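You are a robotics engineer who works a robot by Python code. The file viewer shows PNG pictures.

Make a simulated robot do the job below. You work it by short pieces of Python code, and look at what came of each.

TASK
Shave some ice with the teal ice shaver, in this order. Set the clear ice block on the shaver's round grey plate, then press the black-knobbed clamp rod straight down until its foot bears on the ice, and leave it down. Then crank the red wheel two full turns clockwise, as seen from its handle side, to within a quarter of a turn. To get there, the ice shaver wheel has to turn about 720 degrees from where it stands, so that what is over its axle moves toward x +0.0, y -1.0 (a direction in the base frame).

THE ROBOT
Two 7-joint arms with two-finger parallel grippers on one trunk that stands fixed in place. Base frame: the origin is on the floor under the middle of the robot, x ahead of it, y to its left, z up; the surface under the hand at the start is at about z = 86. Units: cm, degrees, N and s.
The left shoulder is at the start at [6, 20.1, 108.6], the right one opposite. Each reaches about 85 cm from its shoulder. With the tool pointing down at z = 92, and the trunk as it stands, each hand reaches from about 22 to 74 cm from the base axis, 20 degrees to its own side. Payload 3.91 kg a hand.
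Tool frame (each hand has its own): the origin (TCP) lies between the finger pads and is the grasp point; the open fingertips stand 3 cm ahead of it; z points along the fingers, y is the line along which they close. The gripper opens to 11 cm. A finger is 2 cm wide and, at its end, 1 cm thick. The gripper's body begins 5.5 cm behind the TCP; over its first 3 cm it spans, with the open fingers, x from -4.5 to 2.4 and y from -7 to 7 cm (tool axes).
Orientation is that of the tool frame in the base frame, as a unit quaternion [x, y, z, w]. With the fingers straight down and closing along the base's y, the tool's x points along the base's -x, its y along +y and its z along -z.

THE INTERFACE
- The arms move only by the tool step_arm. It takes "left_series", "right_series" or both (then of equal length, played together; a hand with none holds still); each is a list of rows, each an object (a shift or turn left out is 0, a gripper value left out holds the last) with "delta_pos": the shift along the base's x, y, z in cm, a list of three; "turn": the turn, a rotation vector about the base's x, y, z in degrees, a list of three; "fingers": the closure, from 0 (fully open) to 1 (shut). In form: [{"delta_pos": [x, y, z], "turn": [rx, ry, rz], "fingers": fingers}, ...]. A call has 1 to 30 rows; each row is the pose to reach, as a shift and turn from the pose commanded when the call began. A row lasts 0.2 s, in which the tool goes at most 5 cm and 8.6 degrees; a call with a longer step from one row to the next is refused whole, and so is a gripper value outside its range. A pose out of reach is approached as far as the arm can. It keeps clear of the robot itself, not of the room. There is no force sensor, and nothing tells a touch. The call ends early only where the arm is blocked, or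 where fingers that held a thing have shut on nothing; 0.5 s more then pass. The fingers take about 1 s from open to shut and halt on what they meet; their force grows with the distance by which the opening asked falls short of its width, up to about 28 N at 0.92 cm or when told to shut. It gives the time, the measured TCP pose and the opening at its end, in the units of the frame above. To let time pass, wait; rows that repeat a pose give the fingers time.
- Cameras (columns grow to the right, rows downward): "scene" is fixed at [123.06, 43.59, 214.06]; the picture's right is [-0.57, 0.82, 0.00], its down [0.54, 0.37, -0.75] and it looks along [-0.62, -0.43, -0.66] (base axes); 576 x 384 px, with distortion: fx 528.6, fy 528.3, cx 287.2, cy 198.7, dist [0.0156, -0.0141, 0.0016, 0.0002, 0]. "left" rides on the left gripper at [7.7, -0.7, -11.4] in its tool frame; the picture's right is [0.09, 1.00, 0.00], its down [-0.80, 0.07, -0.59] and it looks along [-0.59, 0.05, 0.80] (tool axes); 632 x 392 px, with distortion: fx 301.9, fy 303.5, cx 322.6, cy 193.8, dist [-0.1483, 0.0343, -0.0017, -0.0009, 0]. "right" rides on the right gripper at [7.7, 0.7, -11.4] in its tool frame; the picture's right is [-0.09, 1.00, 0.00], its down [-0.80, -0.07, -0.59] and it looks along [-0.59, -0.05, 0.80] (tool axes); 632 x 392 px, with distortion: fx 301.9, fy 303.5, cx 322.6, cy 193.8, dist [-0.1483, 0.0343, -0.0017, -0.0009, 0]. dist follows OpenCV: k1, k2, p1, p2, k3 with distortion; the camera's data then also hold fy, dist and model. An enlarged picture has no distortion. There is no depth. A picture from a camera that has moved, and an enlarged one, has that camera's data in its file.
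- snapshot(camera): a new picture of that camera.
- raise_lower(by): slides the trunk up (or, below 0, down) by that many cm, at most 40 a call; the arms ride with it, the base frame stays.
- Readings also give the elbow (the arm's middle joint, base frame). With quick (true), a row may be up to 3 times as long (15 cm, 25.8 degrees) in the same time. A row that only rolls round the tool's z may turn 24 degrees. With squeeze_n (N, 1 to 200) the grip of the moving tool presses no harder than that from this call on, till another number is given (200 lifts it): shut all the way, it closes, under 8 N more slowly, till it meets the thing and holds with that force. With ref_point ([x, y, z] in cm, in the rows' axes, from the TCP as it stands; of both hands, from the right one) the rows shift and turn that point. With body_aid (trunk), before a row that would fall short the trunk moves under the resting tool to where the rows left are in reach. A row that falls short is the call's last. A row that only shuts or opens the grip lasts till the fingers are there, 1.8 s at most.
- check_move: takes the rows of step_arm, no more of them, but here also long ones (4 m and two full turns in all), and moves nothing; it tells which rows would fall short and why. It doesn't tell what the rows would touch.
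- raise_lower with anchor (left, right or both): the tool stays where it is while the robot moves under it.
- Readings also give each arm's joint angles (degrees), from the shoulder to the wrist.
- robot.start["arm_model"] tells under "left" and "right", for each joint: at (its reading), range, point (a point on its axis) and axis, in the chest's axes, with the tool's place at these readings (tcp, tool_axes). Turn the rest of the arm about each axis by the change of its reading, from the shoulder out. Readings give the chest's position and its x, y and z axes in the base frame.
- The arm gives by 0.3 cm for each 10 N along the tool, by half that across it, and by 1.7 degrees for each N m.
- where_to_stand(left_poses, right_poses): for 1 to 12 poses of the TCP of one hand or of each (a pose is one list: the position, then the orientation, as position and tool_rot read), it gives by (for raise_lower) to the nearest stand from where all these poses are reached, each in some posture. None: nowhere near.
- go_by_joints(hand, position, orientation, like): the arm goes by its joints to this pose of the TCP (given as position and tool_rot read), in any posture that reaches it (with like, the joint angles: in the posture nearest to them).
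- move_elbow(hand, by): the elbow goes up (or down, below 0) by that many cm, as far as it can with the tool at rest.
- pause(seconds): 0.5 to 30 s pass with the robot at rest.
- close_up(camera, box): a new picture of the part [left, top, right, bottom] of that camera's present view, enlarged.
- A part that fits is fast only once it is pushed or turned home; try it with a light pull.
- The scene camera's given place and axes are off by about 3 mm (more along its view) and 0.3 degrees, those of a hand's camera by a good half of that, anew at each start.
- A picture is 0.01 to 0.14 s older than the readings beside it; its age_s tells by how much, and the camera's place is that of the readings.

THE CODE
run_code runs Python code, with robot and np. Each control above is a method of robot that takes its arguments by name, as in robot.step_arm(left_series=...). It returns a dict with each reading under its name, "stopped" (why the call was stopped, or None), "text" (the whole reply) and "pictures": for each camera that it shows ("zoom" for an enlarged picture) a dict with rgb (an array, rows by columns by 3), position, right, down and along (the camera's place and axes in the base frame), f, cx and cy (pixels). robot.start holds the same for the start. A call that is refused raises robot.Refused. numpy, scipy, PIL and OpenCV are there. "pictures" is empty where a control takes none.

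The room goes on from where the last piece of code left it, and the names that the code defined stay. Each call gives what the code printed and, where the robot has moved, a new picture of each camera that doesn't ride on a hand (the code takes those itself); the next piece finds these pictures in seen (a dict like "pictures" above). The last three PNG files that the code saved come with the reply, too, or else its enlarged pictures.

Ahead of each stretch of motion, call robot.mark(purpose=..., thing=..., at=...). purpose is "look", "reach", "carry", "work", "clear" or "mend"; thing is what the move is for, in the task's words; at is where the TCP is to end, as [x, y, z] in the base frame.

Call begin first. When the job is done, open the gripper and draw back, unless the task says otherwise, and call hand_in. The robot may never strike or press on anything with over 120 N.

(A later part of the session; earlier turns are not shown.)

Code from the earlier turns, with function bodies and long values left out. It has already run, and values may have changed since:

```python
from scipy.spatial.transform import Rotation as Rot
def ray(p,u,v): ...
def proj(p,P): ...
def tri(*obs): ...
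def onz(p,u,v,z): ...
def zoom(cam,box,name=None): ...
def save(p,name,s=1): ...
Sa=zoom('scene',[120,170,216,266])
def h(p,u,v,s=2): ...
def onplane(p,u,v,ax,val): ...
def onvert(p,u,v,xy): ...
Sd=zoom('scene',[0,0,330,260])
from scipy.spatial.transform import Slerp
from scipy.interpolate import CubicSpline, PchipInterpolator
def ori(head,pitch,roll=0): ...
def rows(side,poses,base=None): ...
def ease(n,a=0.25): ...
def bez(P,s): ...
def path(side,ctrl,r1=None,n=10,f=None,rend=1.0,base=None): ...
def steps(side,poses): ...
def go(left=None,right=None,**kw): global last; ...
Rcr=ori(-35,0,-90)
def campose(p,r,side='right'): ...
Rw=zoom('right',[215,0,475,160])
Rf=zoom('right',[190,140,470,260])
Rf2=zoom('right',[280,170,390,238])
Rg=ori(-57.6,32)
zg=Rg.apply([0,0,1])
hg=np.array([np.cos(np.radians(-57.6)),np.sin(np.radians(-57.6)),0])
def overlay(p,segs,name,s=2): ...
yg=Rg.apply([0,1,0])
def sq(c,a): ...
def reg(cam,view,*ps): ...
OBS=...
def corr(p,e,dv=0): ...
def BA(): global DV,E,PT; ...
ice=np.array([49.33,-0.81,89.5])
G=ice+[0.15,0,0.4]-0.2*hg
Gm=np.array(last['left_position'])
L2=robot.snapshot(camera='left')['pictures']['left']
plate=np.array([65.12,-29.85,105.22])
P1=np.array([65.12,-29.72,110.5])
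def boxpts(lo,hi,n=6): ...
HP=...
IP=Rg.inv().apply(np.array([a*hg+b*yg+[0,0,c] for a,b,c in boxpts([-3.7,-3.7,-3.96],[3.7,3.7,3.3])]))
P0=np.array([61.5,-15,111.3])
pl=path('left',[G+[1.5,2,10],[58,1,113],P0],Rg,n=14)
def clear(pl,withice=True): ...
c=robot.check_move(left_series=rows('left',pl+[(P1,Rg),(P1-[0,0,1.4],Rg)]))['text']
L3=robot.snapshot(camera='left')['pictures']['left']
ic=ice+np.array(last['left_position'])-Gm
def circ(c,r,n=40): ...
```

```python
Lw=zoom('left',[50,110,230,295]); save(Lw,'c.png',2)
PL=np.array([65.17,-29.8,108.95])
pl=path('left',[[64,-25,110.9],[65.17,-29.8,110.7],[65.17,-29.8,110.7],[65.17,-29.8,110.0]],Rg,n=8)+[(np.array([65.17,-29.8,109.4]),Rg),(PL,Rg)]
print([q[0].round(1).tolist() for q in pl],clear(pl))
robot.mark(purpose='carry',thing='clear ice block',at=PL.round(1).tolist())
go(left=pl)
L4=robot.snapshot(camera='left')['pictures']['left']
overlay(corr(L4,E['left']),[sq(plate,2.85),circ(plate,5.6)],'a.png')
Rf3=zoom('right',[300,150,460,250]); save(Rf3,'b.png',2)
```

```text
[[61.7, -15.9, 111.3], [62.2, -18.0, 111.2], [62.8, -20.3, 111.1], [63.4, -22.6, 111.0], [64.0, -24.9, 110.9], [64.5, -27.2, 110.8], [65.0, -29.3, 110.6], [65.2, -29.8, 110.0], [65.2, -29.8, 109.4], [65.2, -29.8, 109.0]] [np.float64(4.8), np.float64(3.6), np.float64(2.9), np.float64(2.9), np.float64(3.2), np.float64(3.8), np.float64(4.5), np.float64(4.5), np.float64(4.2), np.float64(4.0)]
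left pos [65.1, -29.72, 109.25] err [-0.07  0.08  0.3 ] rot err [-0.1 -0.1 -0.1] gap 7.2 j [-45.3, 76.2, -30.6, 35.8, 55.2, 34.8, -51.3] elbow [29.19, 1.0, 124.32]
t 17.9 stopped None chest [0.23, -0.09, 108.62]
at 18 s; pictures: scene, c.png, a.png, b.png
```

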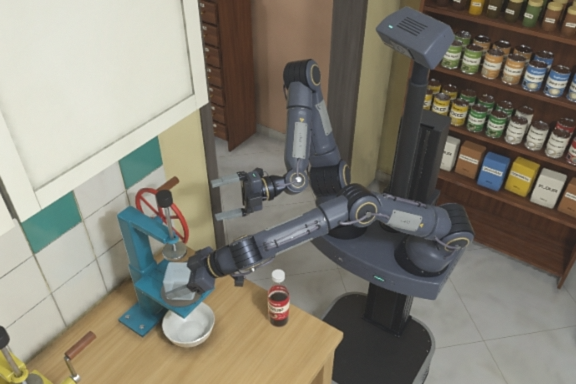

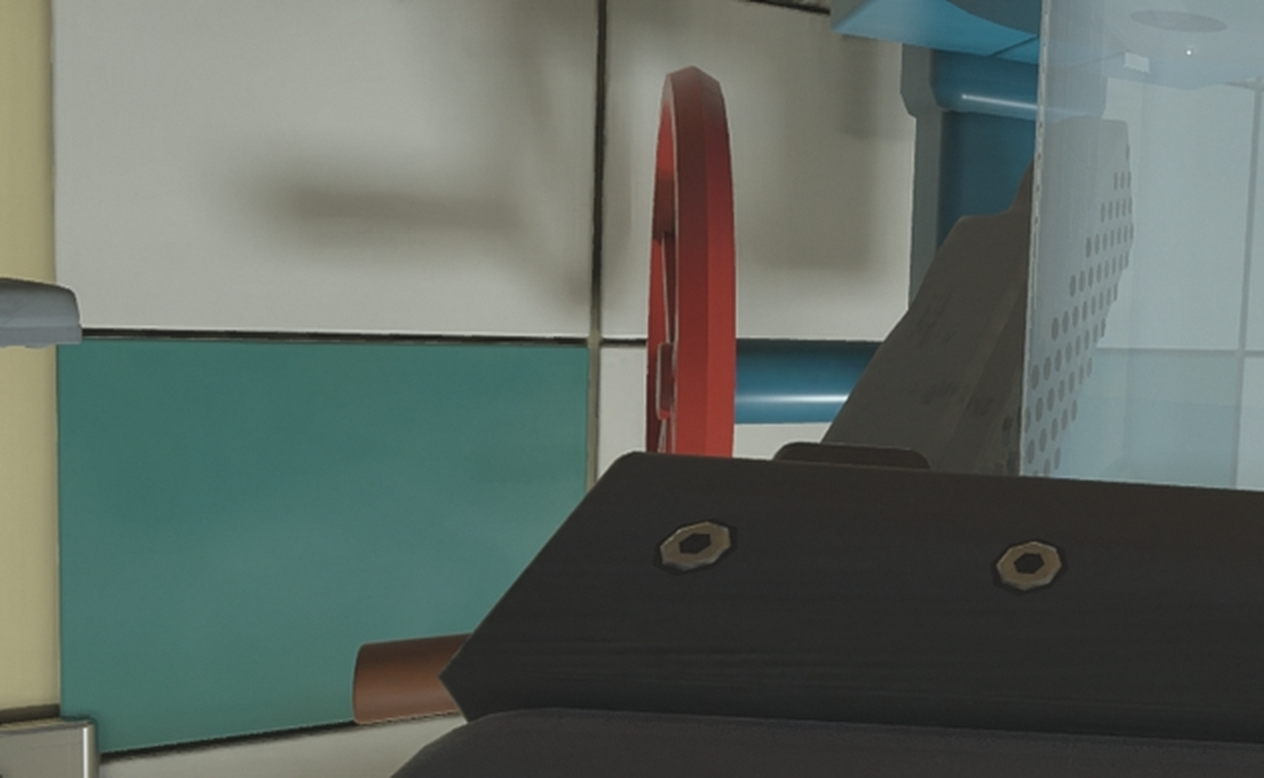

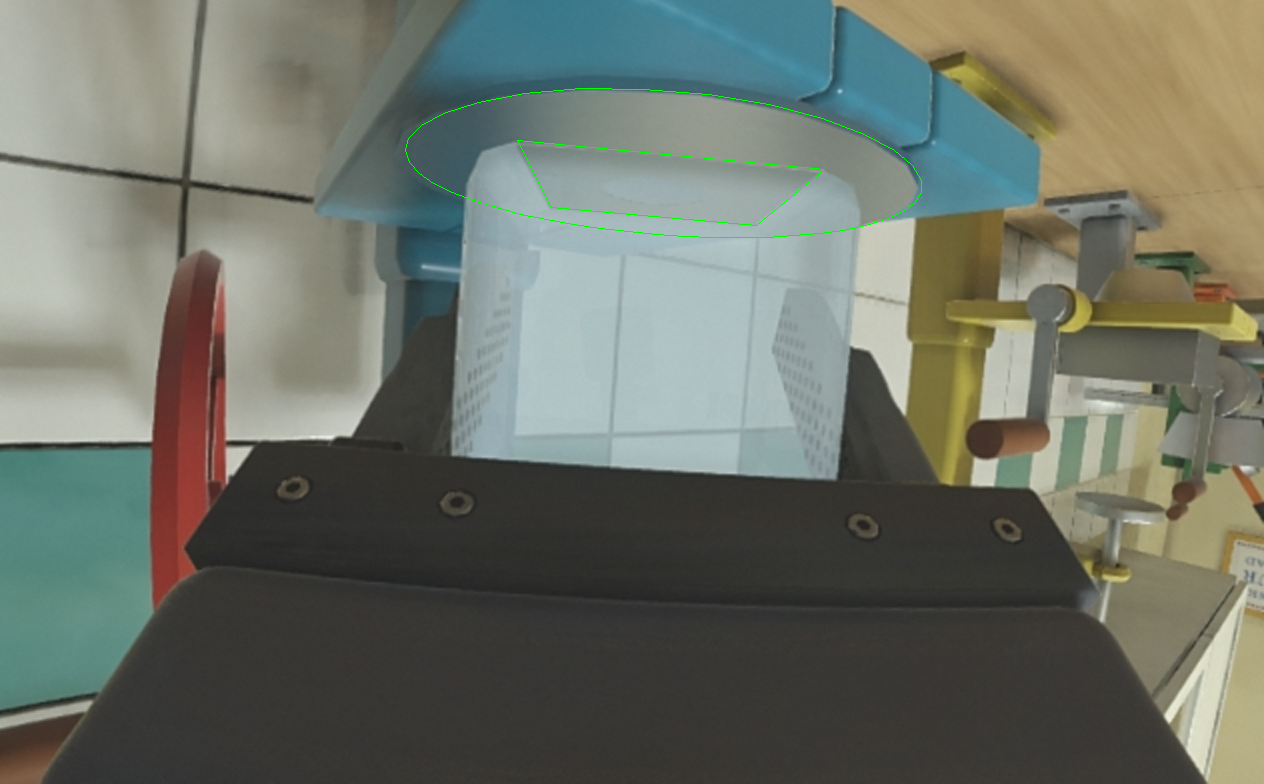

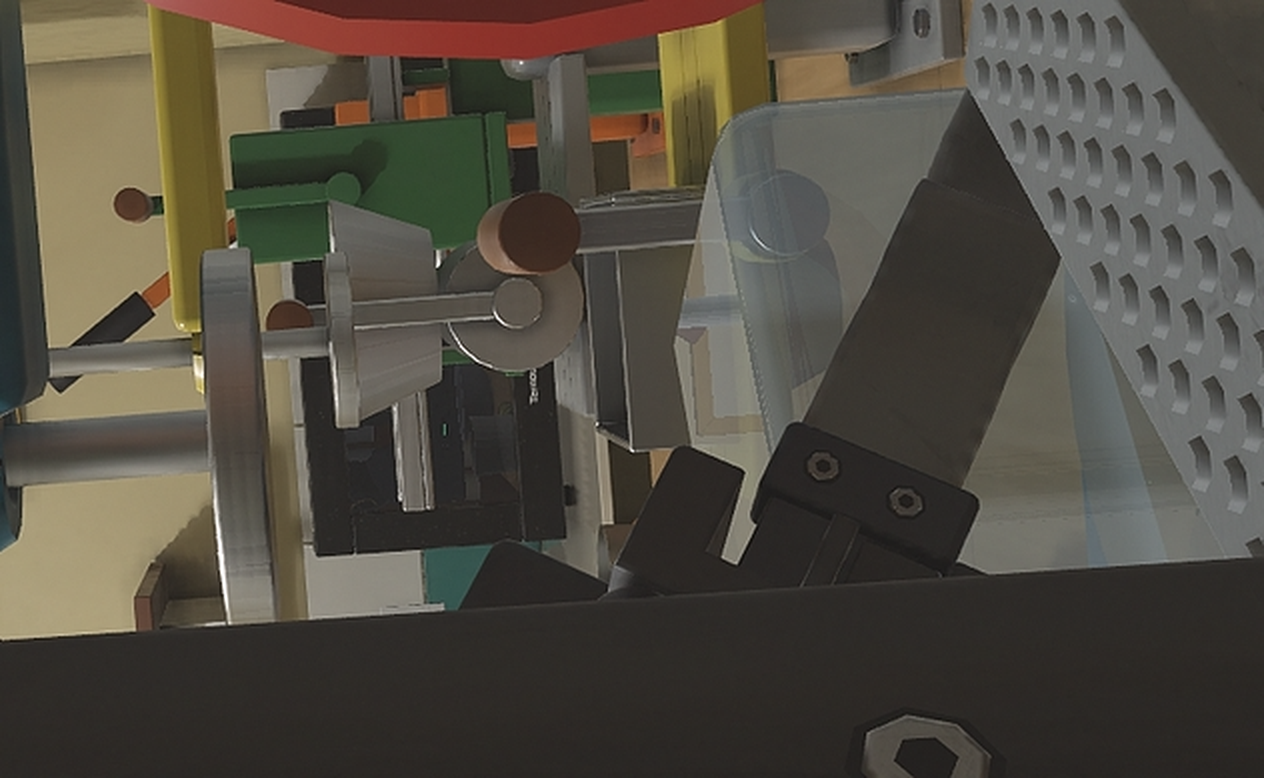

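```python
SaC=corr(Sa,E['scene'])
pc=[65.14,-29.82]
print('knob top',onvert(*h(SaC,541,196),pc),'knob bottom (right cam)',onplane(*h(corr(Rf,E['right']),80,453),0,65.14),'foot bottom',onplane(*h(corr(Rf2,E['right']),616,410),0,65.14))
Rk=ori(-42,3); hk=np.array([np.cos(np.radians(-42)),np.sin(np.radians(-42)),0])
K0=np.array([65.14,-29.82,140.8])-1.8*hk
way=np.array([PL,PL-4*zg,PL-9*zg,[58.8,-21.3,120],[58.3,-22.3,130],[58.8,-23.8,138],[60.8,-25.9,141],K0])
d=np.r_[0,np.cumsum(np.linalg.norm(np.diff(way,axis=0),axis=1))];sp=CubicSpline(d,way,bc_type='natural')
slk=Slerp([0,1],Rot.concatenate([Rg,Rk]))
pk=[]
for e in ease(20,0.2):
    s_=e*d[-1];u=np.clip((s_-9)/(d[5]-9),0,1);u=u*u*(3-2*u)
    pk.append((sp(s_),slk(u),float(np.interp(s_,[d[2]+3,d[4]+3],[0.1,1.0]))))
for p,r,f in pk:
    g=11*(1-f)/2
    F=np.vstack([boxpts([-1.1,g,-5.5],[1.1,g+1.3,3]),boxpts([-1.1,-g-1.3,-5.5],[1.1,-g,3]),HP[216:]])
    W=p+r.apply(F);rr=np.hypot(W[:,0]-pc[0],W[:,1]-pc[1])
    cyl=lambda R,a,b:round(np.hypot(np.maximum(rr-R,0),np.maximum(np.maximum(a-W[:,2],W[:,2]-b),0)).min(),1)
    Q=np.abs(np.stack([(W-plate)@hg,(W-plate)@yg,W[:,2]-108.8],1))-3.65
    print(p.round(1),round(f,2),'ice',round(np.linalg.norm(np.maximum(Q,0),axis=1).min(),1),'foot',cyl(3.1,119.6,125),'knob',cyl(1.9,135.5,138.3),'bottle',clear([(p,r)],False))
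print(steps('left',pk),robot.check_move(left_series=rows('left',pk+[(K0-[0,0,9],Rk)]))['text'])
```

```text
knob top [ 65.06 -29.76 138.05] knob bottom (right cam) [ 65.14 -29.81 135.53] foot bottom [ 65.14 -29.78 119.63]
[ 65.  -29.5 109.2] 0.1 ice 1.2 foot 3.0 knob 16.5 bottle [np.float64(3.8)]
[ 64.3 -28.5 110. ] 0.1 ice 1.2 foot 3.0 knob 16.5 bottle [np.float64(3.4)]
[ 63.4 -27.  111. ] 0.1 ice 1.2 foot 3.2 knob 16.5 bottle [np.float64(3.3)]
[ 62.3 -25.1 112.2] 0.1 ice 1.2 foot 4.8 knob 16.9 bottle [np.float64(3.2)]
[ 61.2 -23.5 113.6] 0.1 ice 1.5 foot 6.8 knob 17.1 bottle [np.float64(3.5)]
[ 60.2 -22.3 115.5] 0.1 ice 3.5 foot 6.6 knob 16.4 bottle [np.float64(5.1)]
[ 59.3 -21.6 117.8] 0.19 ice 5.3 foot 5.5 knob 15.5 bottle [np.float64(6.9)]
[ 58.8 -21.3 120.3] 0.32 ice 7.2 foot 5.1 knob 14.6 bottle [np.float64(8.6)]
[ 58.4 -21.3 122.7] 0.46 ice 9.3 foot 5.0 knob 13.9 bottle [np.float64(10.1)]
[ 58.3 -21.6 125.2] 0.59 ice 11.5 foot 4.7 knob 11.8 bottle [np.float64(11.6)]
[ 58.3 -22.  127.7] 0.72 ice 13.8 foot 4.8 knob 9.3 bottle [np.float64(13.1)]
[ 58.3 -22.3 130.1] 0.85 ice 16.4 foot 5.5 knob 7.0 bottle [np.float64(14.8)]
[ 58.2 -22.6 132.6] 0.98 ice 18.9 foot 7.4 knob 5.4 bottle [np.float64(16.7)]
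[ 58.3 -23.  135. ] 1.0 ice 20.2 foot 9.5 knob 4.7 bottle [np.float64(18.7)]
[ 58.6 -23.6 137.4] 1.0 ice 20.9 foot 11.6 knob 4.0 bottle [np.float64(20.9)]
[ 59.5 -24.6 139.7] 1.0 ice 21.7 foot 13.5 knob 2.8 bottle [np.float64(23.2)]
[ 60.9 -26.  141. ] 1.0 ice 21.6 foot 14.3 knob 1.7 bottle [np.float64(24.7)]
[ 62.4 -27.3 141.2] 1.0 ice 20.7 foot 12.6 knob 1.6 bottle [np.float64(25.0)]
[ 63.4 -28.3 140.9] 1.0 ice 19.9 foot 11.2 knob 1.4 bottle [np.float64(24.9)]
[ 63.8 -28.6 140.8] 1.0 ice 19.5 foot 10.7 knob 1.2 bottle [np.float64(24.9)]
(np.float64(2.6005513907678304), np.float64(4.805683100650999)) every row is in reach
at 18 s; pictures: scene
```

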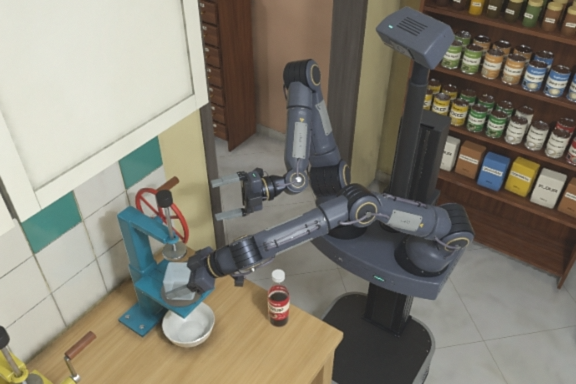

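```python
robot.mark(purpose='clear',thing='clear ice block',at=PL.round(1).tolist())
go(left=[(PL,Rg,0.1)])
assert last['left_finger_gap']>9
robot.mark(purpose='reach',thing='black knob of the clamp rod',at=K0.round(1).tolist())
go(left=pk)
L5=robot.snapshot(camera='left')['pictures']['left']
overlay(corr(L5,E['left']),[circ(pc+[138.05],1.8),circ(pc+[135.55],1.8)],'a.png')
Rf4=zoom('right',[300,150,460,250]); save(Rf4,'b.png',2)
Sf=zoom('scene',[105,175,255,315]); save(Sf,'c.png',2)
```

```text
left pos [65.09, -29.72, 109.16] err [-0.08  0.08  0.21] rot err [-0.1 -0.1  0. ] gap 9.9 j [-45.3, 76.2, -30.5, 35.9, 55.2, 34.8, -51.4] elbow [29.19, 1.0, 124.32]
t 18.6 stopped None chest [0.23, -0.09, 108.62]
left pos [63.73, -28.62, 140.95] err [-0.07 -0.    0.15] rot err [-0.   0.  -0.2] gap 0.01 j [-53.4, 68.2, -59.6, 16.4, 56.3, 29.0, -16.4] elbow [24.75, 0.78, 128.89]
t 23.1 stopped None chest [0.2, -0.08, 108.63]
at 23 s; pictures: scene, a.png, b.png, c.png
```

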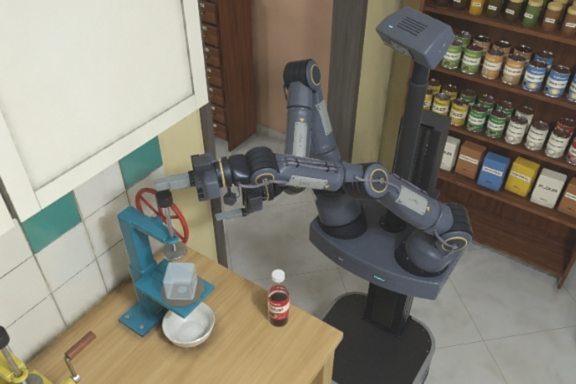

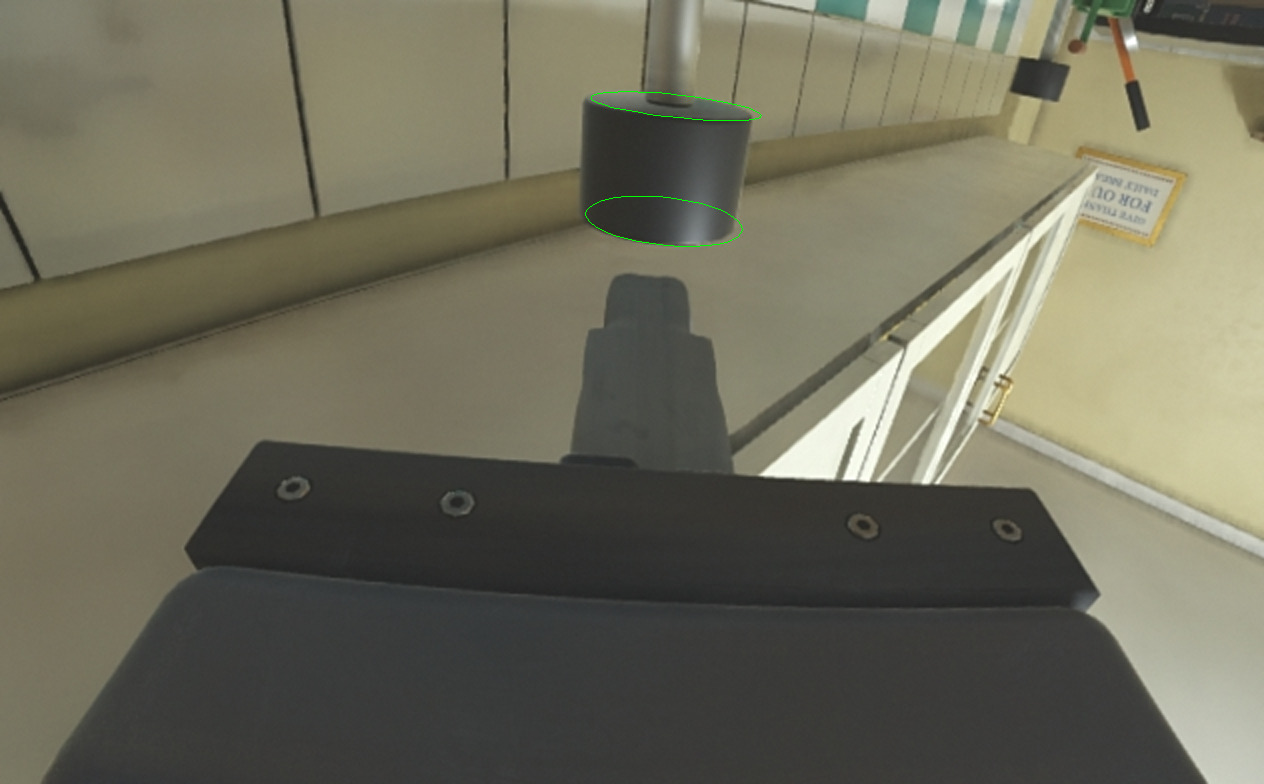

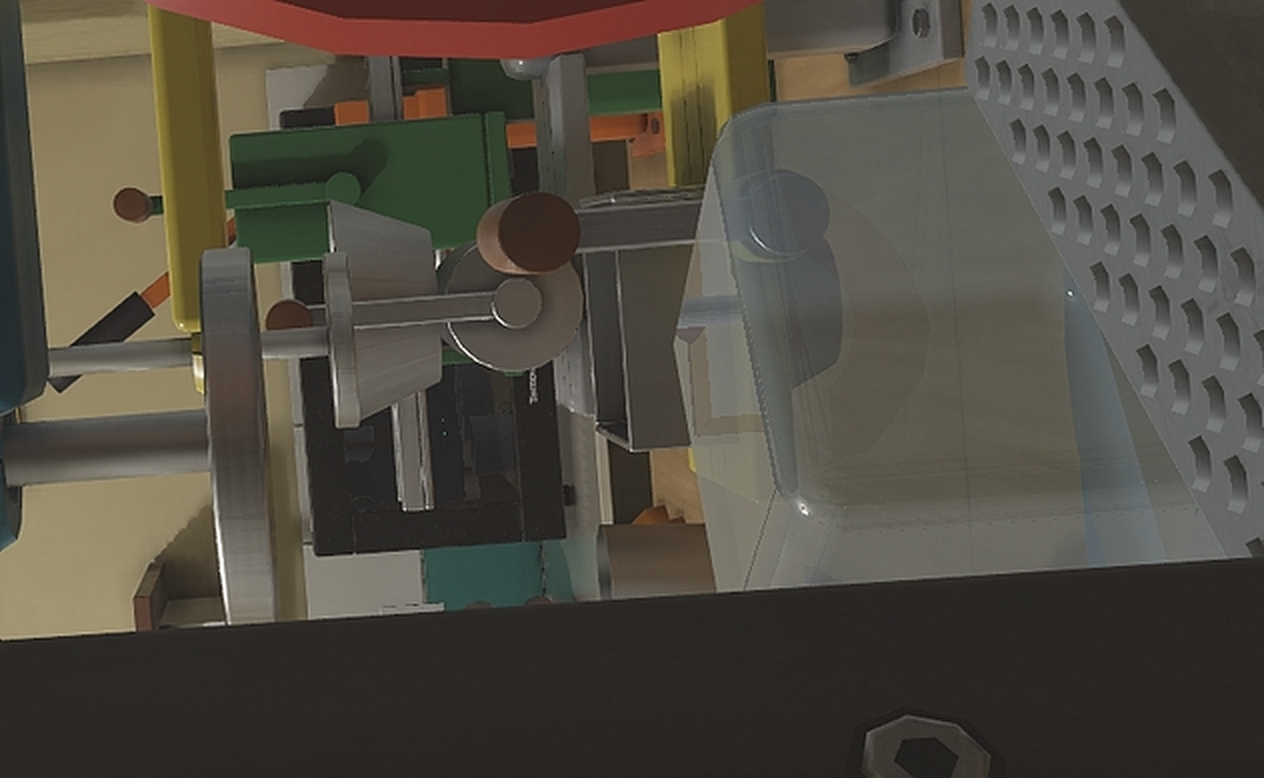

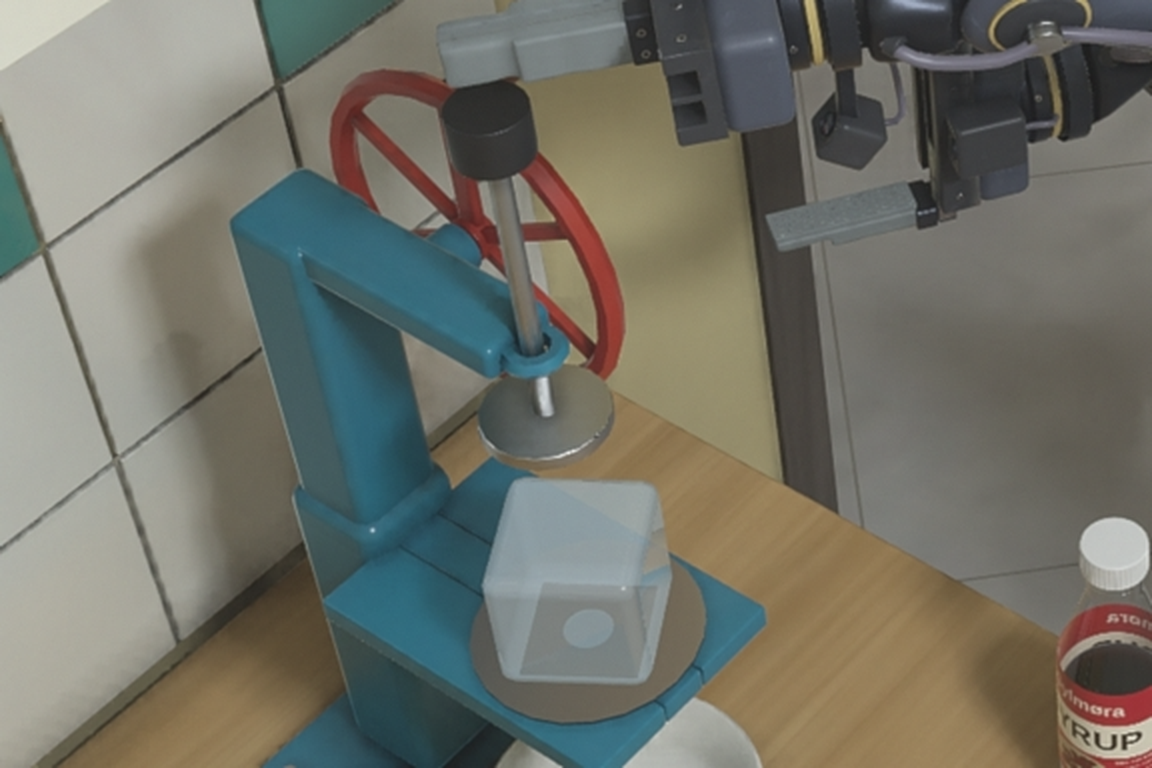

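```python
RfC=corr(Rf4,E['right'])
zi=onplane(*h(RfC,724,413),0,65.14)[2]; zf=onplane(*h(RfC,265,438),0,65.14)[2]
print(zi,zf)
assert 6.9<zf-zi<7.7
K1=np.array([K0[0],K0[1],138.05-(zf-zi)+1.16-0.15-0.35]);print(K1)
robot.mark(purpose='work',thing='black-knobbed clamp rod: press down onto the ice',at=K1.round(1).tolist())
go(left=path('left',[K1],Rk,n=13))
L6=robot.snapshot(camera='left')['pictures']['left']
overlay(corr(L6,E['left']),[circ(pc+[138.05-(zf-zi)],1.8),circ(pc+[135.55-(zf-zi)],1.8)],'a.png')
Rf5=zoom('right',[300,150,460,250]); overlay(corr(Rf5,E['right']),[circ(pc+[zi],3.1)],'b.png')
Sf2=zoom('scene',[105,175,255,315]); save(Sf2,'c.png',2)
```

```text
112.45 119.66
[ 63.80233931 -28.61556491 131.5       ]
left pos [63.88, -28.66, 132.0] err [ 0.08 -0.04  0.5 ] rot err [-0.4 -0.4 -0. ] gap 0.01 j [-54.5, 60.2, -28.7, 45.0, 72.5, 6.9, -63.9] elbow [22.95, 3.51, 132.4]
t 25.9 stopped None chest [0.18, -0.14, 108.59]
at 26 s; pictures: scene, a.png, b.png, c.png
```

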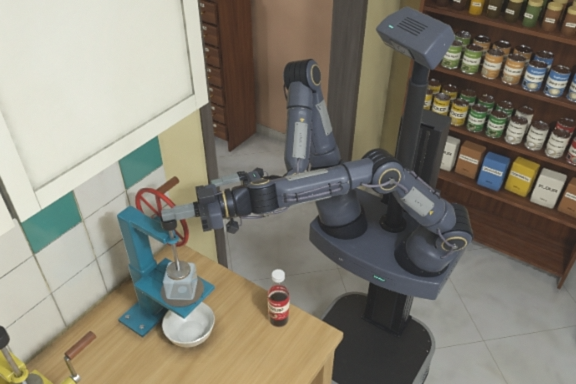

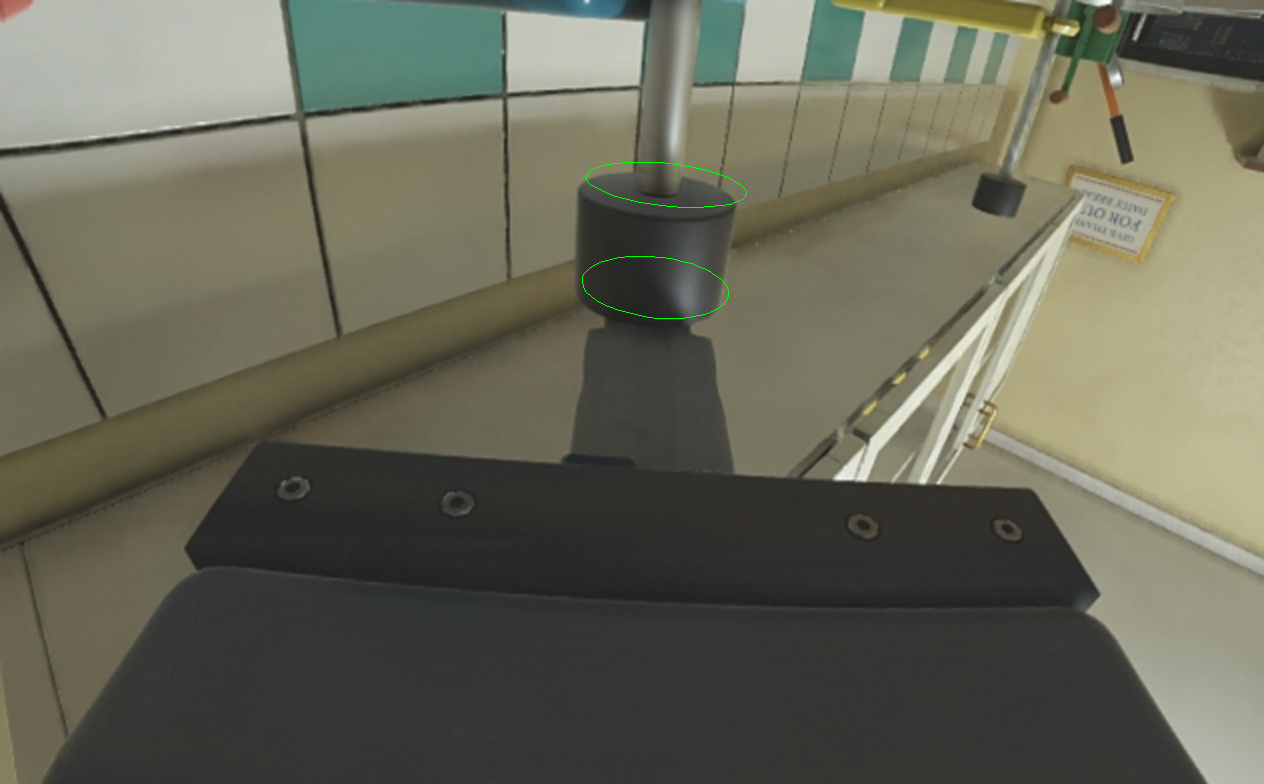

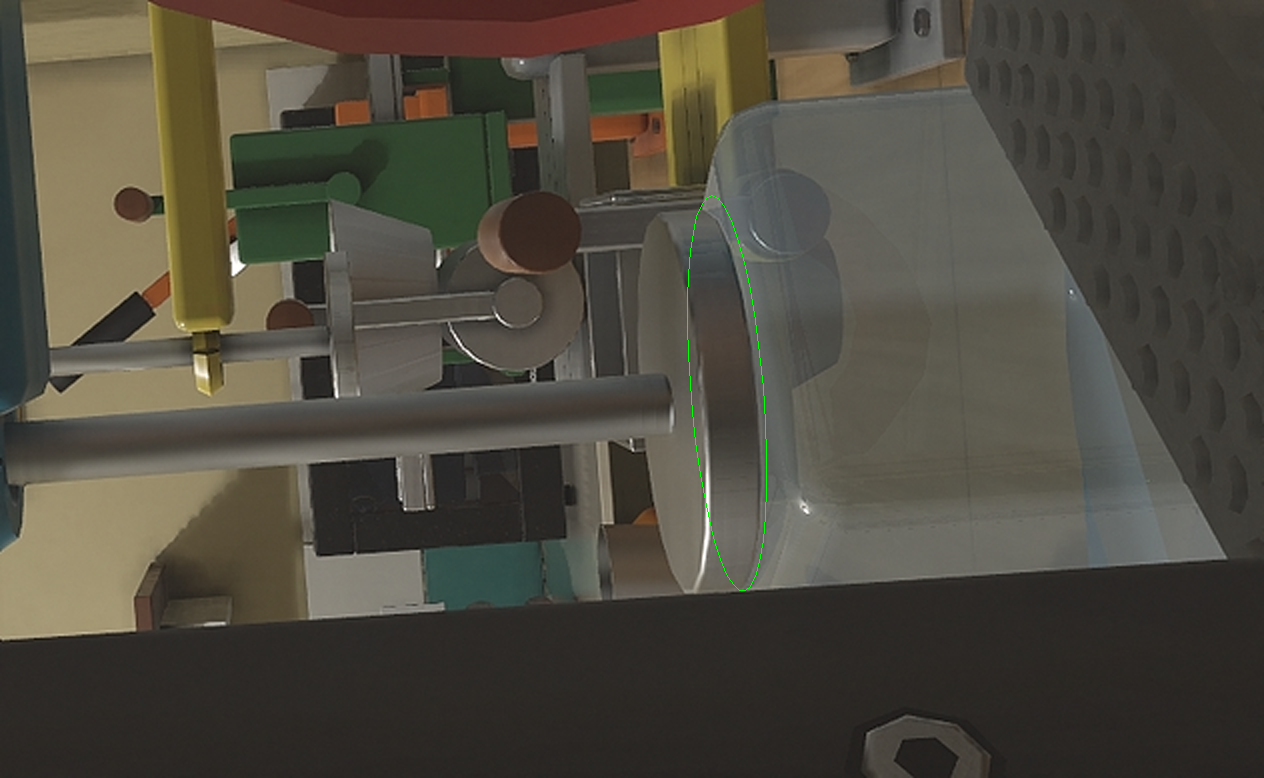

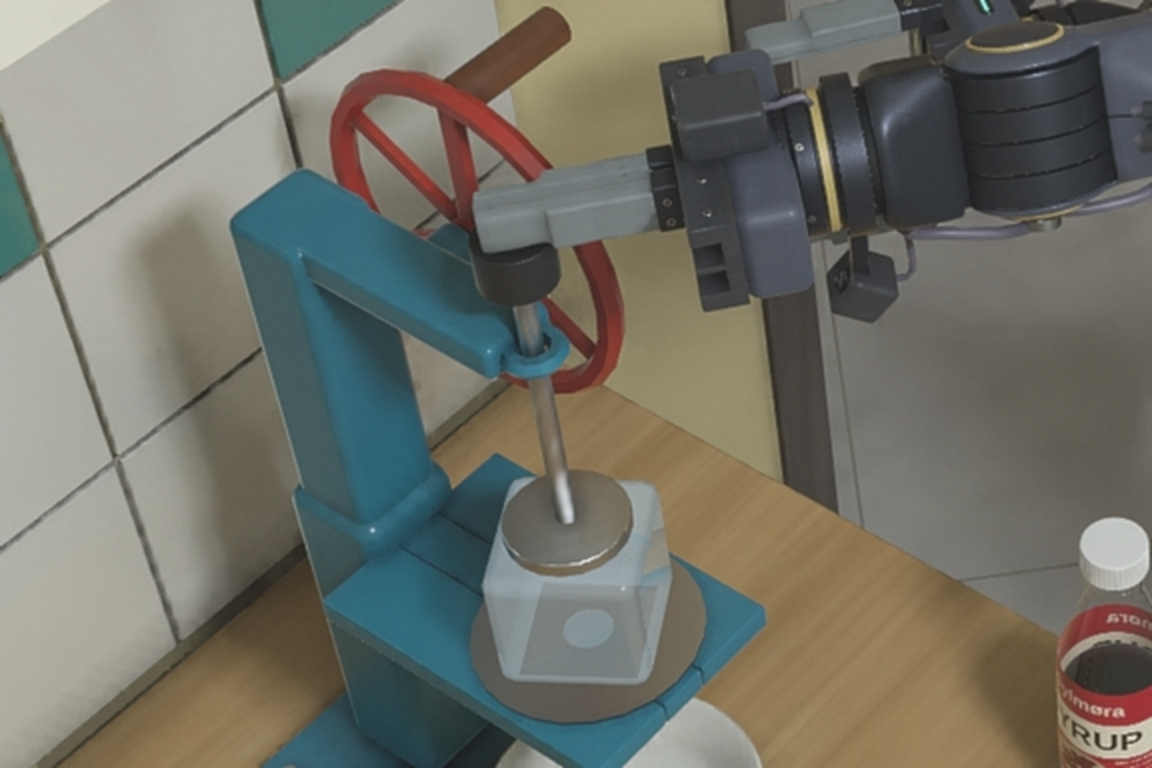

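```python
A=zoom('right',[345,165,450,230])
K2=K1-[0,0,0.55]
robot.mark(purpose='work',thing='black-knobbed clamp rod: press home on the ice',at=K2.round(1).tolist())
go(left=path('left',[K2],Rk,n=3))
B=zoom('right',[345,165,450,230])
save(A,'a.png',2);save(B,'b.png',2);print(A['f'])
```

```text
left pos [63.87, -28.65, 131.96] err [ 0.07 -0.03  1.01] rot err [-1.  -1.1  0.1] gap 0.01 j [-52.8, 59.5, -23.6, 45.5, 73.3, 4.8, -68.9] elbow [23.44, 3.75, 132.73]
t 26.7 stopped None chest [0.14, -0.14, 108.6]
1751.5
at 27 s; pictures: scene, a.png, b.png
```

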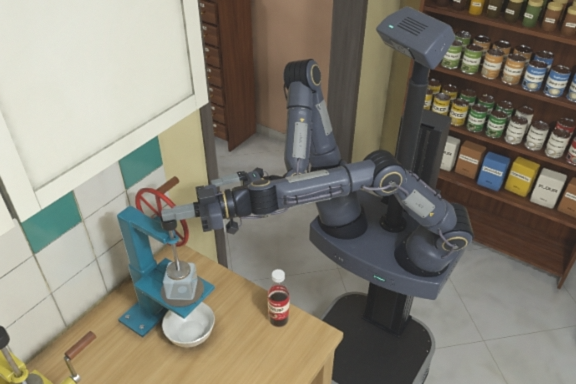

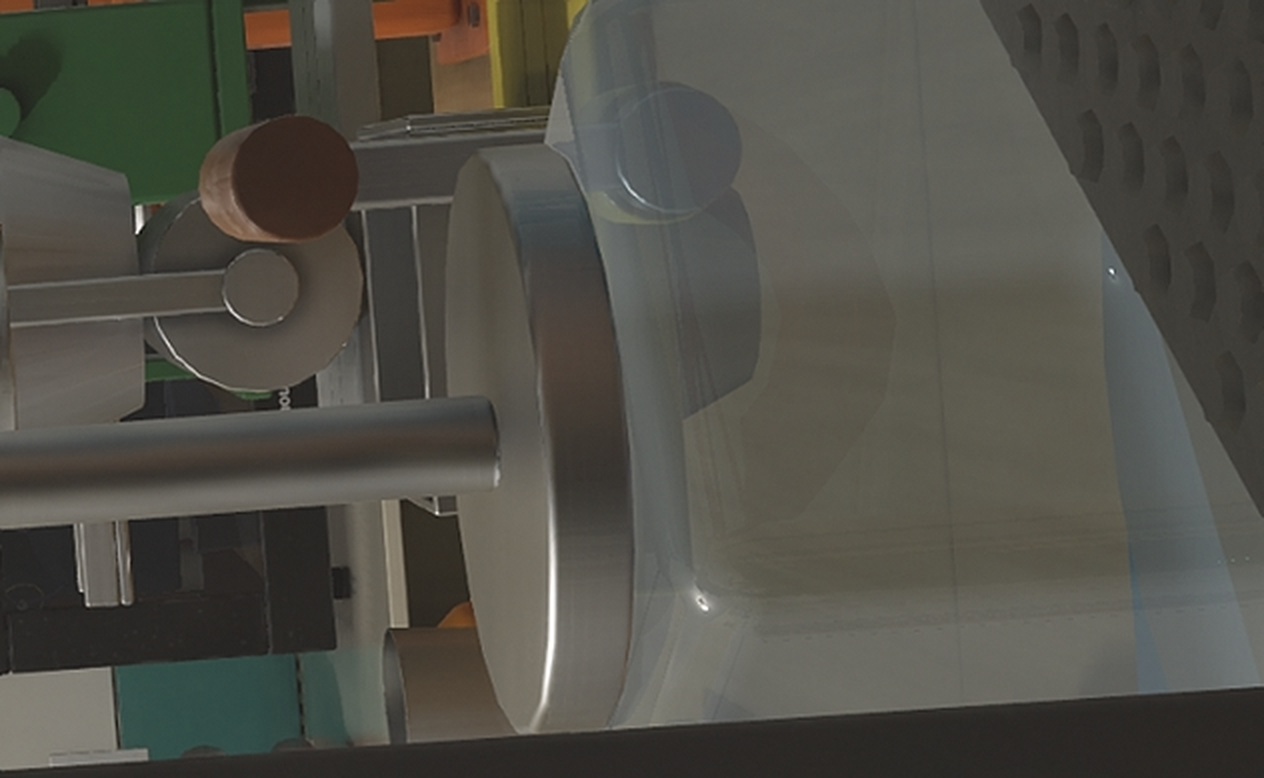

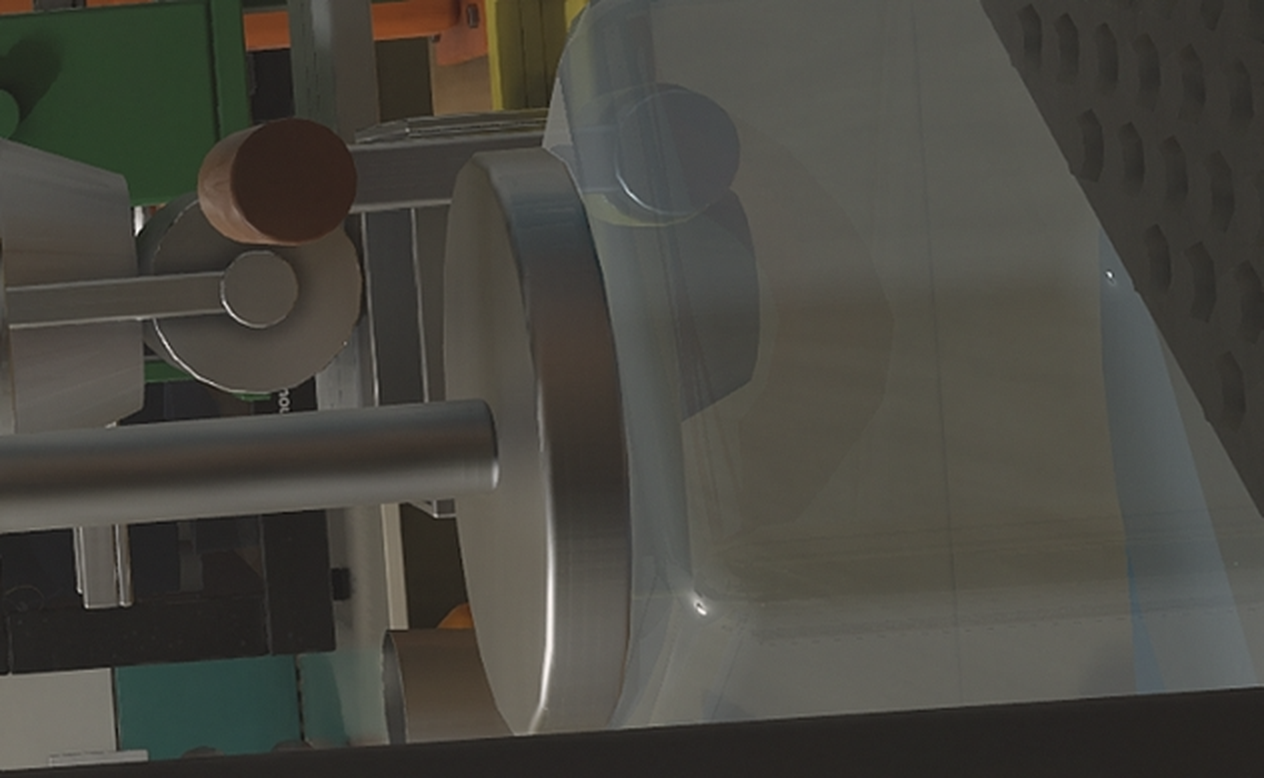

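```python
PK=np.array([50,1,128.]);Rp=ori(-62,42)
pl=path('left',[K2+[0,0,6],K2+[-1,1,7],[56,-14,136],PK],Rk,n=14)
slp=Slerp([0,1],Rot.concatenate([Rk,Rp]));ee=ease(14)
pl=[(q[0],slp(float(np.clip((e-.15)/.85,0,1))),float(np.interp(e,[.3,.9],[1,0]))) for q,e in zip(pl,ee)]
c=robot.check_move(left_series=rows('left',pl))['text'];print([q[0].round(1).tolist() for q in pl],steps('left',pl),c)
assert 'every row' in c
robot.mark(purpose='clear',thing='black-knobbed clamp rod',at=PK.tolist())
go(left=pl)
L7=robot.snapshot(camera='left')['pictures']['left']; save(L7,'a.png',2)
C=zoom('right',[345,165,450,230]);save(C,'b.png',2)
```

```text
[[63.8, -28.6, 131.7], [63.6, -28.4, 133.7], [62.7, -26.7, 135.8], [61.2, -23.9, 136.2], [59.7, -20.9, 135.9], [58.3, -18.0, 135.4], [57.0, -15.1, 134.6], [55.7, -12.3, 133.7], [54.4, -9.4, 132.7], [53.2, -6.6, 131.6], [52.0, -3.8, 130.4], [50.9, -1.3, 129.2], [50.2, 0.4, 128.3], [50.0, 1.0, 128.0]] (np.float64(3.275070303935834), np.float64(4.467916253323121)) every row is in reach
left pos [49.88, 0.88, 128.06] err [-0.12 -0.12  0.06] rot err [-0.   0.   0.2] gap 10.94 j [-63.7, 22.9, -55.6, 80.0, 40.2, 62.9, -62.5] elbow [11.73, 19.49, 141.66]
t 30.3 stopped None chest [0.1, -0.04, 108.47]
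at 30 s; pictures: scene, a.png, b.png
```

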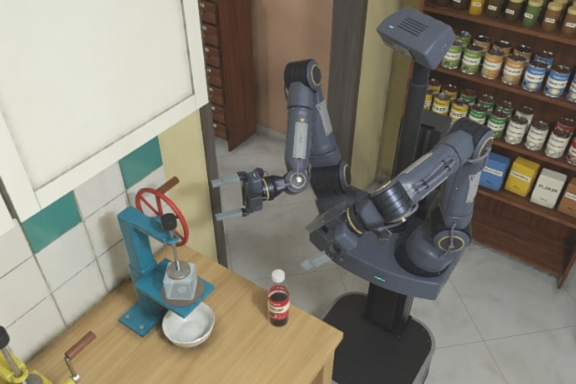

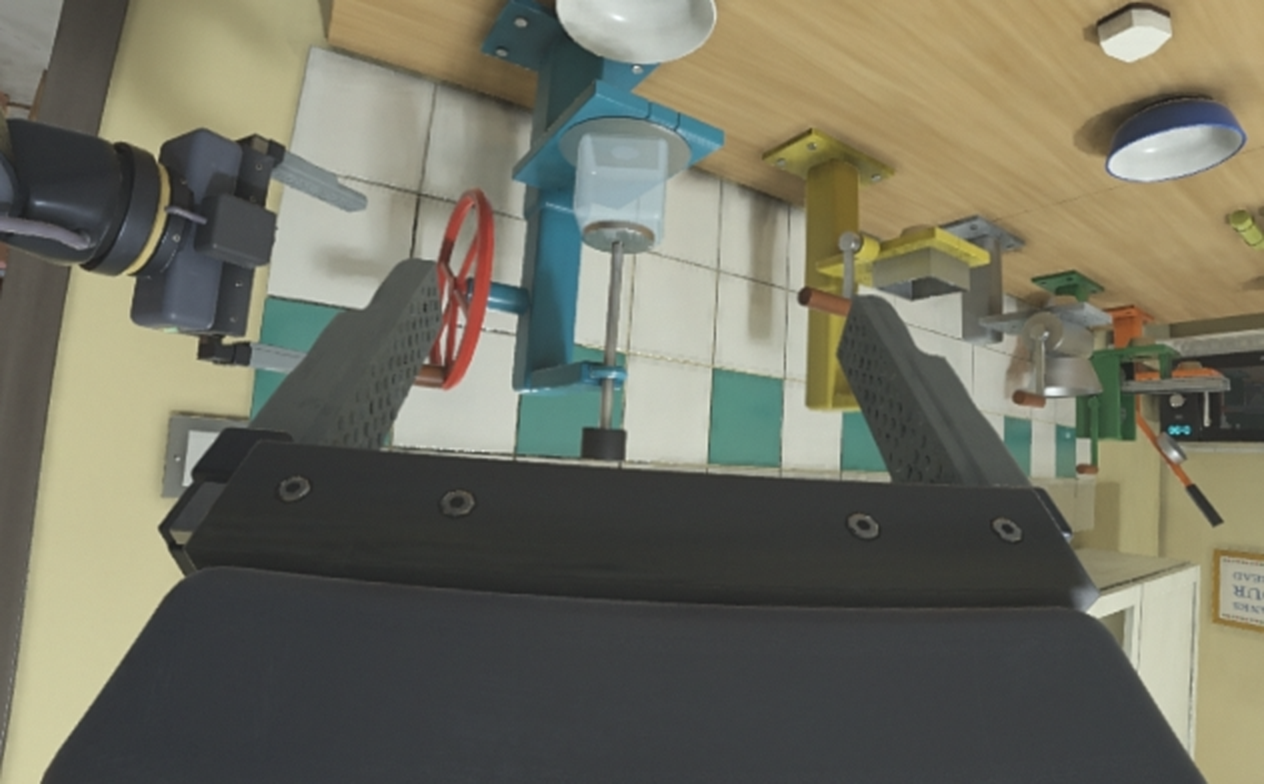

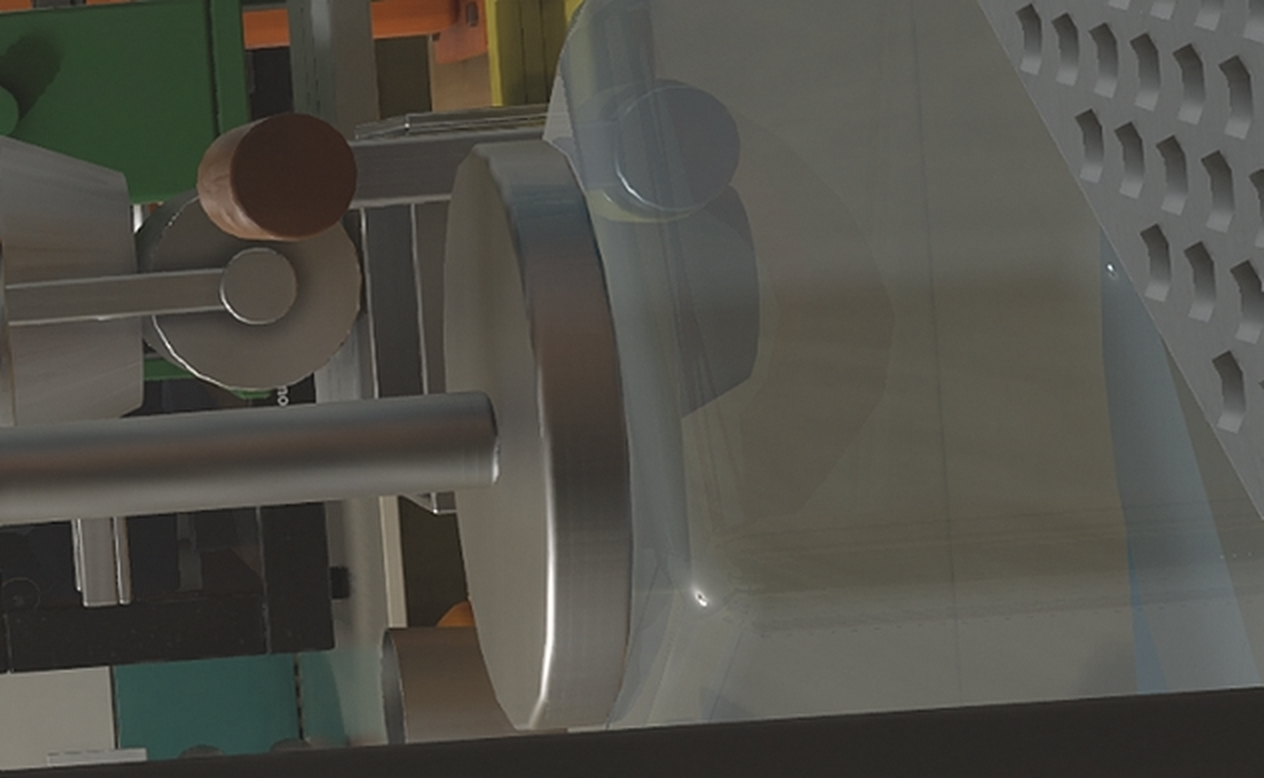

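```python
reg('left','l3',L3,Lw)
OBS['htip'].append(h(Lw,359,684)); OBS['hub'].append(h(Lw,659,379)); OBS['plate'].append(h(Lw,1178,21)); OBS['d4'].append(h(Lw,836,34))
BA()
RwC=corr(Rw,E['right'],DV['r1']); LwC=corr(Lw,E['left'],DV['l3'])
print('rim x',onplane(*h(LwC,677,370),1,-35.5),onplane(*h(LwC,736,370),1,-35.5))
print('wall',tri(h(LwC,594,340),h(RwC,590,188)))
for x in (55.1,55.3,55.5): print(x,onplane(*h(RwC,684,255),0,x),onplane(*h(RwC,252,298),0,x))
```

```text
rms 0.5671950840093093 max 2.561910814138456
scene [-0.06 -0.08 -0.18  0.19  0.01  0.05]
left [ 0.01 -0.15  0.04  0.22  0.05 -0.09]
right [-0.06 -0.09  0.07 -0.27 -0.06  0.08]
l0 [-0.02 -0.06  0.02]
l1 [-0.01 -0.03 -0.02]
l3 [ 0.08  0.03 -0.  ]
r0 [-0.02  0.04 -0.05]
r1 [-0.03  0.02  0.05]
s [ 0.   -0.01  0.01]
i1 [48.48 -4.71 85.99]
i2 [45.43  0.12 86.02]
i3 [50.19  3.11 85.99]
i4 [53.23 -1.64 86.  ]
t2 [45.38  0.18 93.08]
t3 [50.21  3.25 92.92]
t4 [53.28 -1.61 93.12]
plate [ 65.12 -29.9  105.24]
d1 [ 59.22 -23.94 104.87]
d2 [ 70.99 -23.83 105.02]
s1 [ 63.81 -23.88 105.03]
s2 [ 66.41 -23.9  105.04]
d3 [ 70.94 -41.74 105.08]
d4 [ 59.26 -41.82 105.07]
d4b [ 59.22 -41.74 103.81]
d1b [ 59.24 -24.03 103.76]
bolt [ 72.09 -42.03  87.66]
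bolt2 [ 58.07 -47.99  87.78]
cap [ 47.02 -11.78 106.17]
foot [ 65.14 -29.77 120.43]
htip [ 48.3  -44.28 124.63]
hbase [ 54.9  -44.23 124.62]
hub [ 55.15 -44.27 116.12]
sp1 [ 55.69 -37.16 111.97]
sp2 [ 55.89 -37.16 120.29]
rim x [ 55.12 -35.5  114.71] [ 56.37 -35.5  114.7 ]
wall (array([ 53.59, -45.17, 116.46]), [1.49, 1.49])
55.1 [ 55.1  -44.28 116.17] [ 55.1  -44.3  124.64]
55.3 [ 55.3  -44.37 116.15] [ 55.3  -44.39 124.68]
55.5 [ 55.5  -44.46 116.13] [ 55.5  -44.49 124.72]
at 30 s; pictures: none, as the robot has not moved
```

```python
print('wall',tri(h(LwC,594,340),h(corr(Sd,E['scene']),412,563)))
HC=np.array([50.85,-44.3,116.1]);RAD=8.5
def cp(a): a=np.radians(a);return HC+RAD*np.array([0,-np.sin(a),np.cos(a)])
pr=path('right',[[44.5,-40,124.8],cp(0)],Rcr,n=10)
pr=[(q[0],q[1],float(np.interp(e,[.2,.9],[0,.5]))) for q,e in zip(pr,ease(10))]
c=robot.check_move(right_series=rows('right',pr+[(cp(a),Rcr) for a in range(36,721,36)]))['text'];print(c)
assert 'every row' in c
robot.mark(purpose='reach',thing='handle of the red wheel',at=cp(0).round(1).tolist())
go(right=pr+[(cp(0),Rcr,1.0)],squeeze_n=18)
R2=robot.snapshot(camera='right')['pictures']['right']; save(R2,'a.png',2)
save(zoom('scene',[105,130,285,310]),'b.png',2)
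```

```text
wall (array([ 53.42, -60.56, 116.49]), [0.02, 0.02])
right hand would fall short: row 13, 14, 15, 16, 17, 23, 24, 25, 26, 27 (row 13: joint 5 at its end (1 is at the shoulder); short by 3.4 cm and 0.0 degrees; another posture of the arm reaches the last pose; with body_aid the robot looks for a place from which the rows are in reach)
Traceback (most recent call last):
  File "code24", line 8, in <module>
    assert 'every row' in c
           ^^^^^^^^^^^^^^^^
AssertionError
at 30 s; pictures: scene
```

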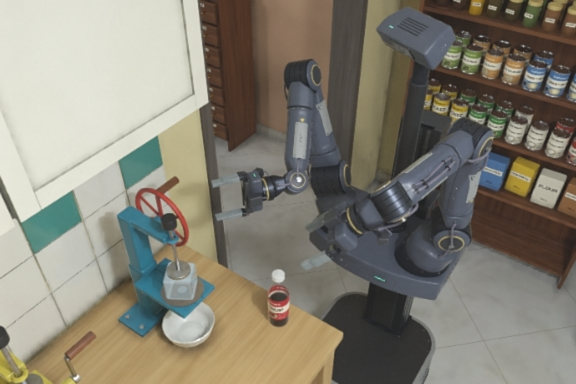

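```python
AM=robot.start['arm_model']['right']
def fk(q,full=False):
    R=np.eye(3);t=np.zeros(3);P=[]
    for qi,a0,p,ax in zip(q,AM['at'],AM['point'],AM['axis']):
        p=np.array(p);P.append(R@p+t)
        Ri=Rot.from_rotvec(np.array(ax)/np.linalg.norm(ax)*(qi-a0),degrees=True).as_matrix()
        t=t+R@(p-Ri@p);R=R@Ri
    c=np.array([0.14,-0.08,108.53])
    T=R@np.array(AM['tcp'])+t+c;Rt=Rot.from_matrix(R@np.array(AM['tool_axes']).T)
    return (T,Rt,np.array(P)+c) if full else (T,Rt)
q0=np.array(last['right_joint angles']);print(q0,fk(q0)[0],last['right_position'])
def ik(q,p,r):
    q=np.array(q,float)
    for _ in range(30):
        def er(q):
            T,Rt=fk(q);return np.r_[T-p,(Rt*r.inv()).as_rotvec(degrees=True)*.3]
        e=er(q)
        if np.linalg.norm(e)<.01:break
        J=np.stack([(er(q+d*.01)-e)/.01 for d in np.eye(7)],1);q-=np.linalg.pinv(J)@e
    return q
for head,phi in [(-35,0),(-35,15),(-35,30),(-42,0),(-42,15),(-42,30),(-48,0),(-48,15),(-48,30),(-55,0)]:
    Rr=Rot.from_euler('x',phi,degrees=True)*ori(head,0,-90)
    pr=path('right',[[44.5,-40,124.8],cp(0)],Rr,n=5)+[(cp(a),Rr) for a in range(30,721,30)]
    q=q0;Q=[]
    for p,r,*_ in pr[:17]: q=ik(q,p,r);Q.append(q)
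    Q=np.array(Q)
    print(head,phi,Rr.apply([0,0,1]).round(2),Q.min(0).round(),Q.max(0).round(),robot.check_move(right_series=rows('right',pr))['text'][:150])
```

```text
[ -17.9   -1.3   -8.3  139.1 -134.9   70.2   44.3] [ 42.73572052 -32.45548381 119.71116595] [42.89, -32.51, 119.54]
-35 0 [ 0.82 -0.57  0.  ] [ -16.   -5.  -28.  112. -179.   40.   41.] [   8.   28.  -10.  137. -137.   72.   83.] right hand would fall short: row 8, 9, 10, 11, 12, 13, 20, 21, 22, 23, 24, 25 (row 8: joint 5 at its end (1 is at the shoulder); short by 0.8 cm and 0
-35 15 [ 0.82 -0.55 -0.15] [ -21.   -7.  -29.  110. -178.   28.   40.] [   7.   23.  -10.  136. -130.   64.   92.] every row is in reach
-35 30 [ 0.82 -0.5  -0.29] [ -23.   -8.  -28.  106. -179.   14.   32.] [   9.   17.  -10.  136. -111.   63.  103.] every row is in reach
-42 0 [ 0.74 -0.67 -0.  ] [ -16.   -4.  -25.  112. -166.   46.   39.] [   7.   30.  -10.  136. -134.   75.   75.] right hand would fall short: row 9, 21 (row 9: joint 5 at its end (1 is at the shoulder); short by 1.2 cm and 1.0 degrees; another posture of the arm 
-42 15 [ 0.74 -0.65 -0.17] [ -18.   -6.  -25.  109. -161.   32.   35.] [   6.   23.  -10.  136. -120.   66.   80.] every row is in reach
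-42 30 [ 0.74 -0.58 -0.33] [ -18.   -7.  -26.  104. -154.   20.   24.] [   7.   18.   -9.  136. -100.   64.   83.] every row is in reach
-48 0 [ 0.67 -0.74  0.  ] [ -17.   -3.  -24.  111. -156.   51.   36.] [   5.   31.  -10.  136. -128.   78.   70.] every row is in reach
-48 15 [ 0.67 -0.72 -0.19] [ -18.   -4.  -24.  107. -147.   38.   30.] [   4.   25.   -9.  136. -113.   66.   72.] every row is in reach
-48 30 [ 0.67 -0.64 -0.37] [ -19.   -6.  -25.  101. -138.   26.   20.] [  3.  19.  -9. 135. -94.  65.  71.] every row is in reach
-55 0 [ 0.57 -0.82 -0.  ] [ -17.   -1.  -22.  108. -145.   57.   33.] [   4.   34.   -9.  136. -121.   83.   65.] every row is in reach
at 30 s; pictures: scene
```

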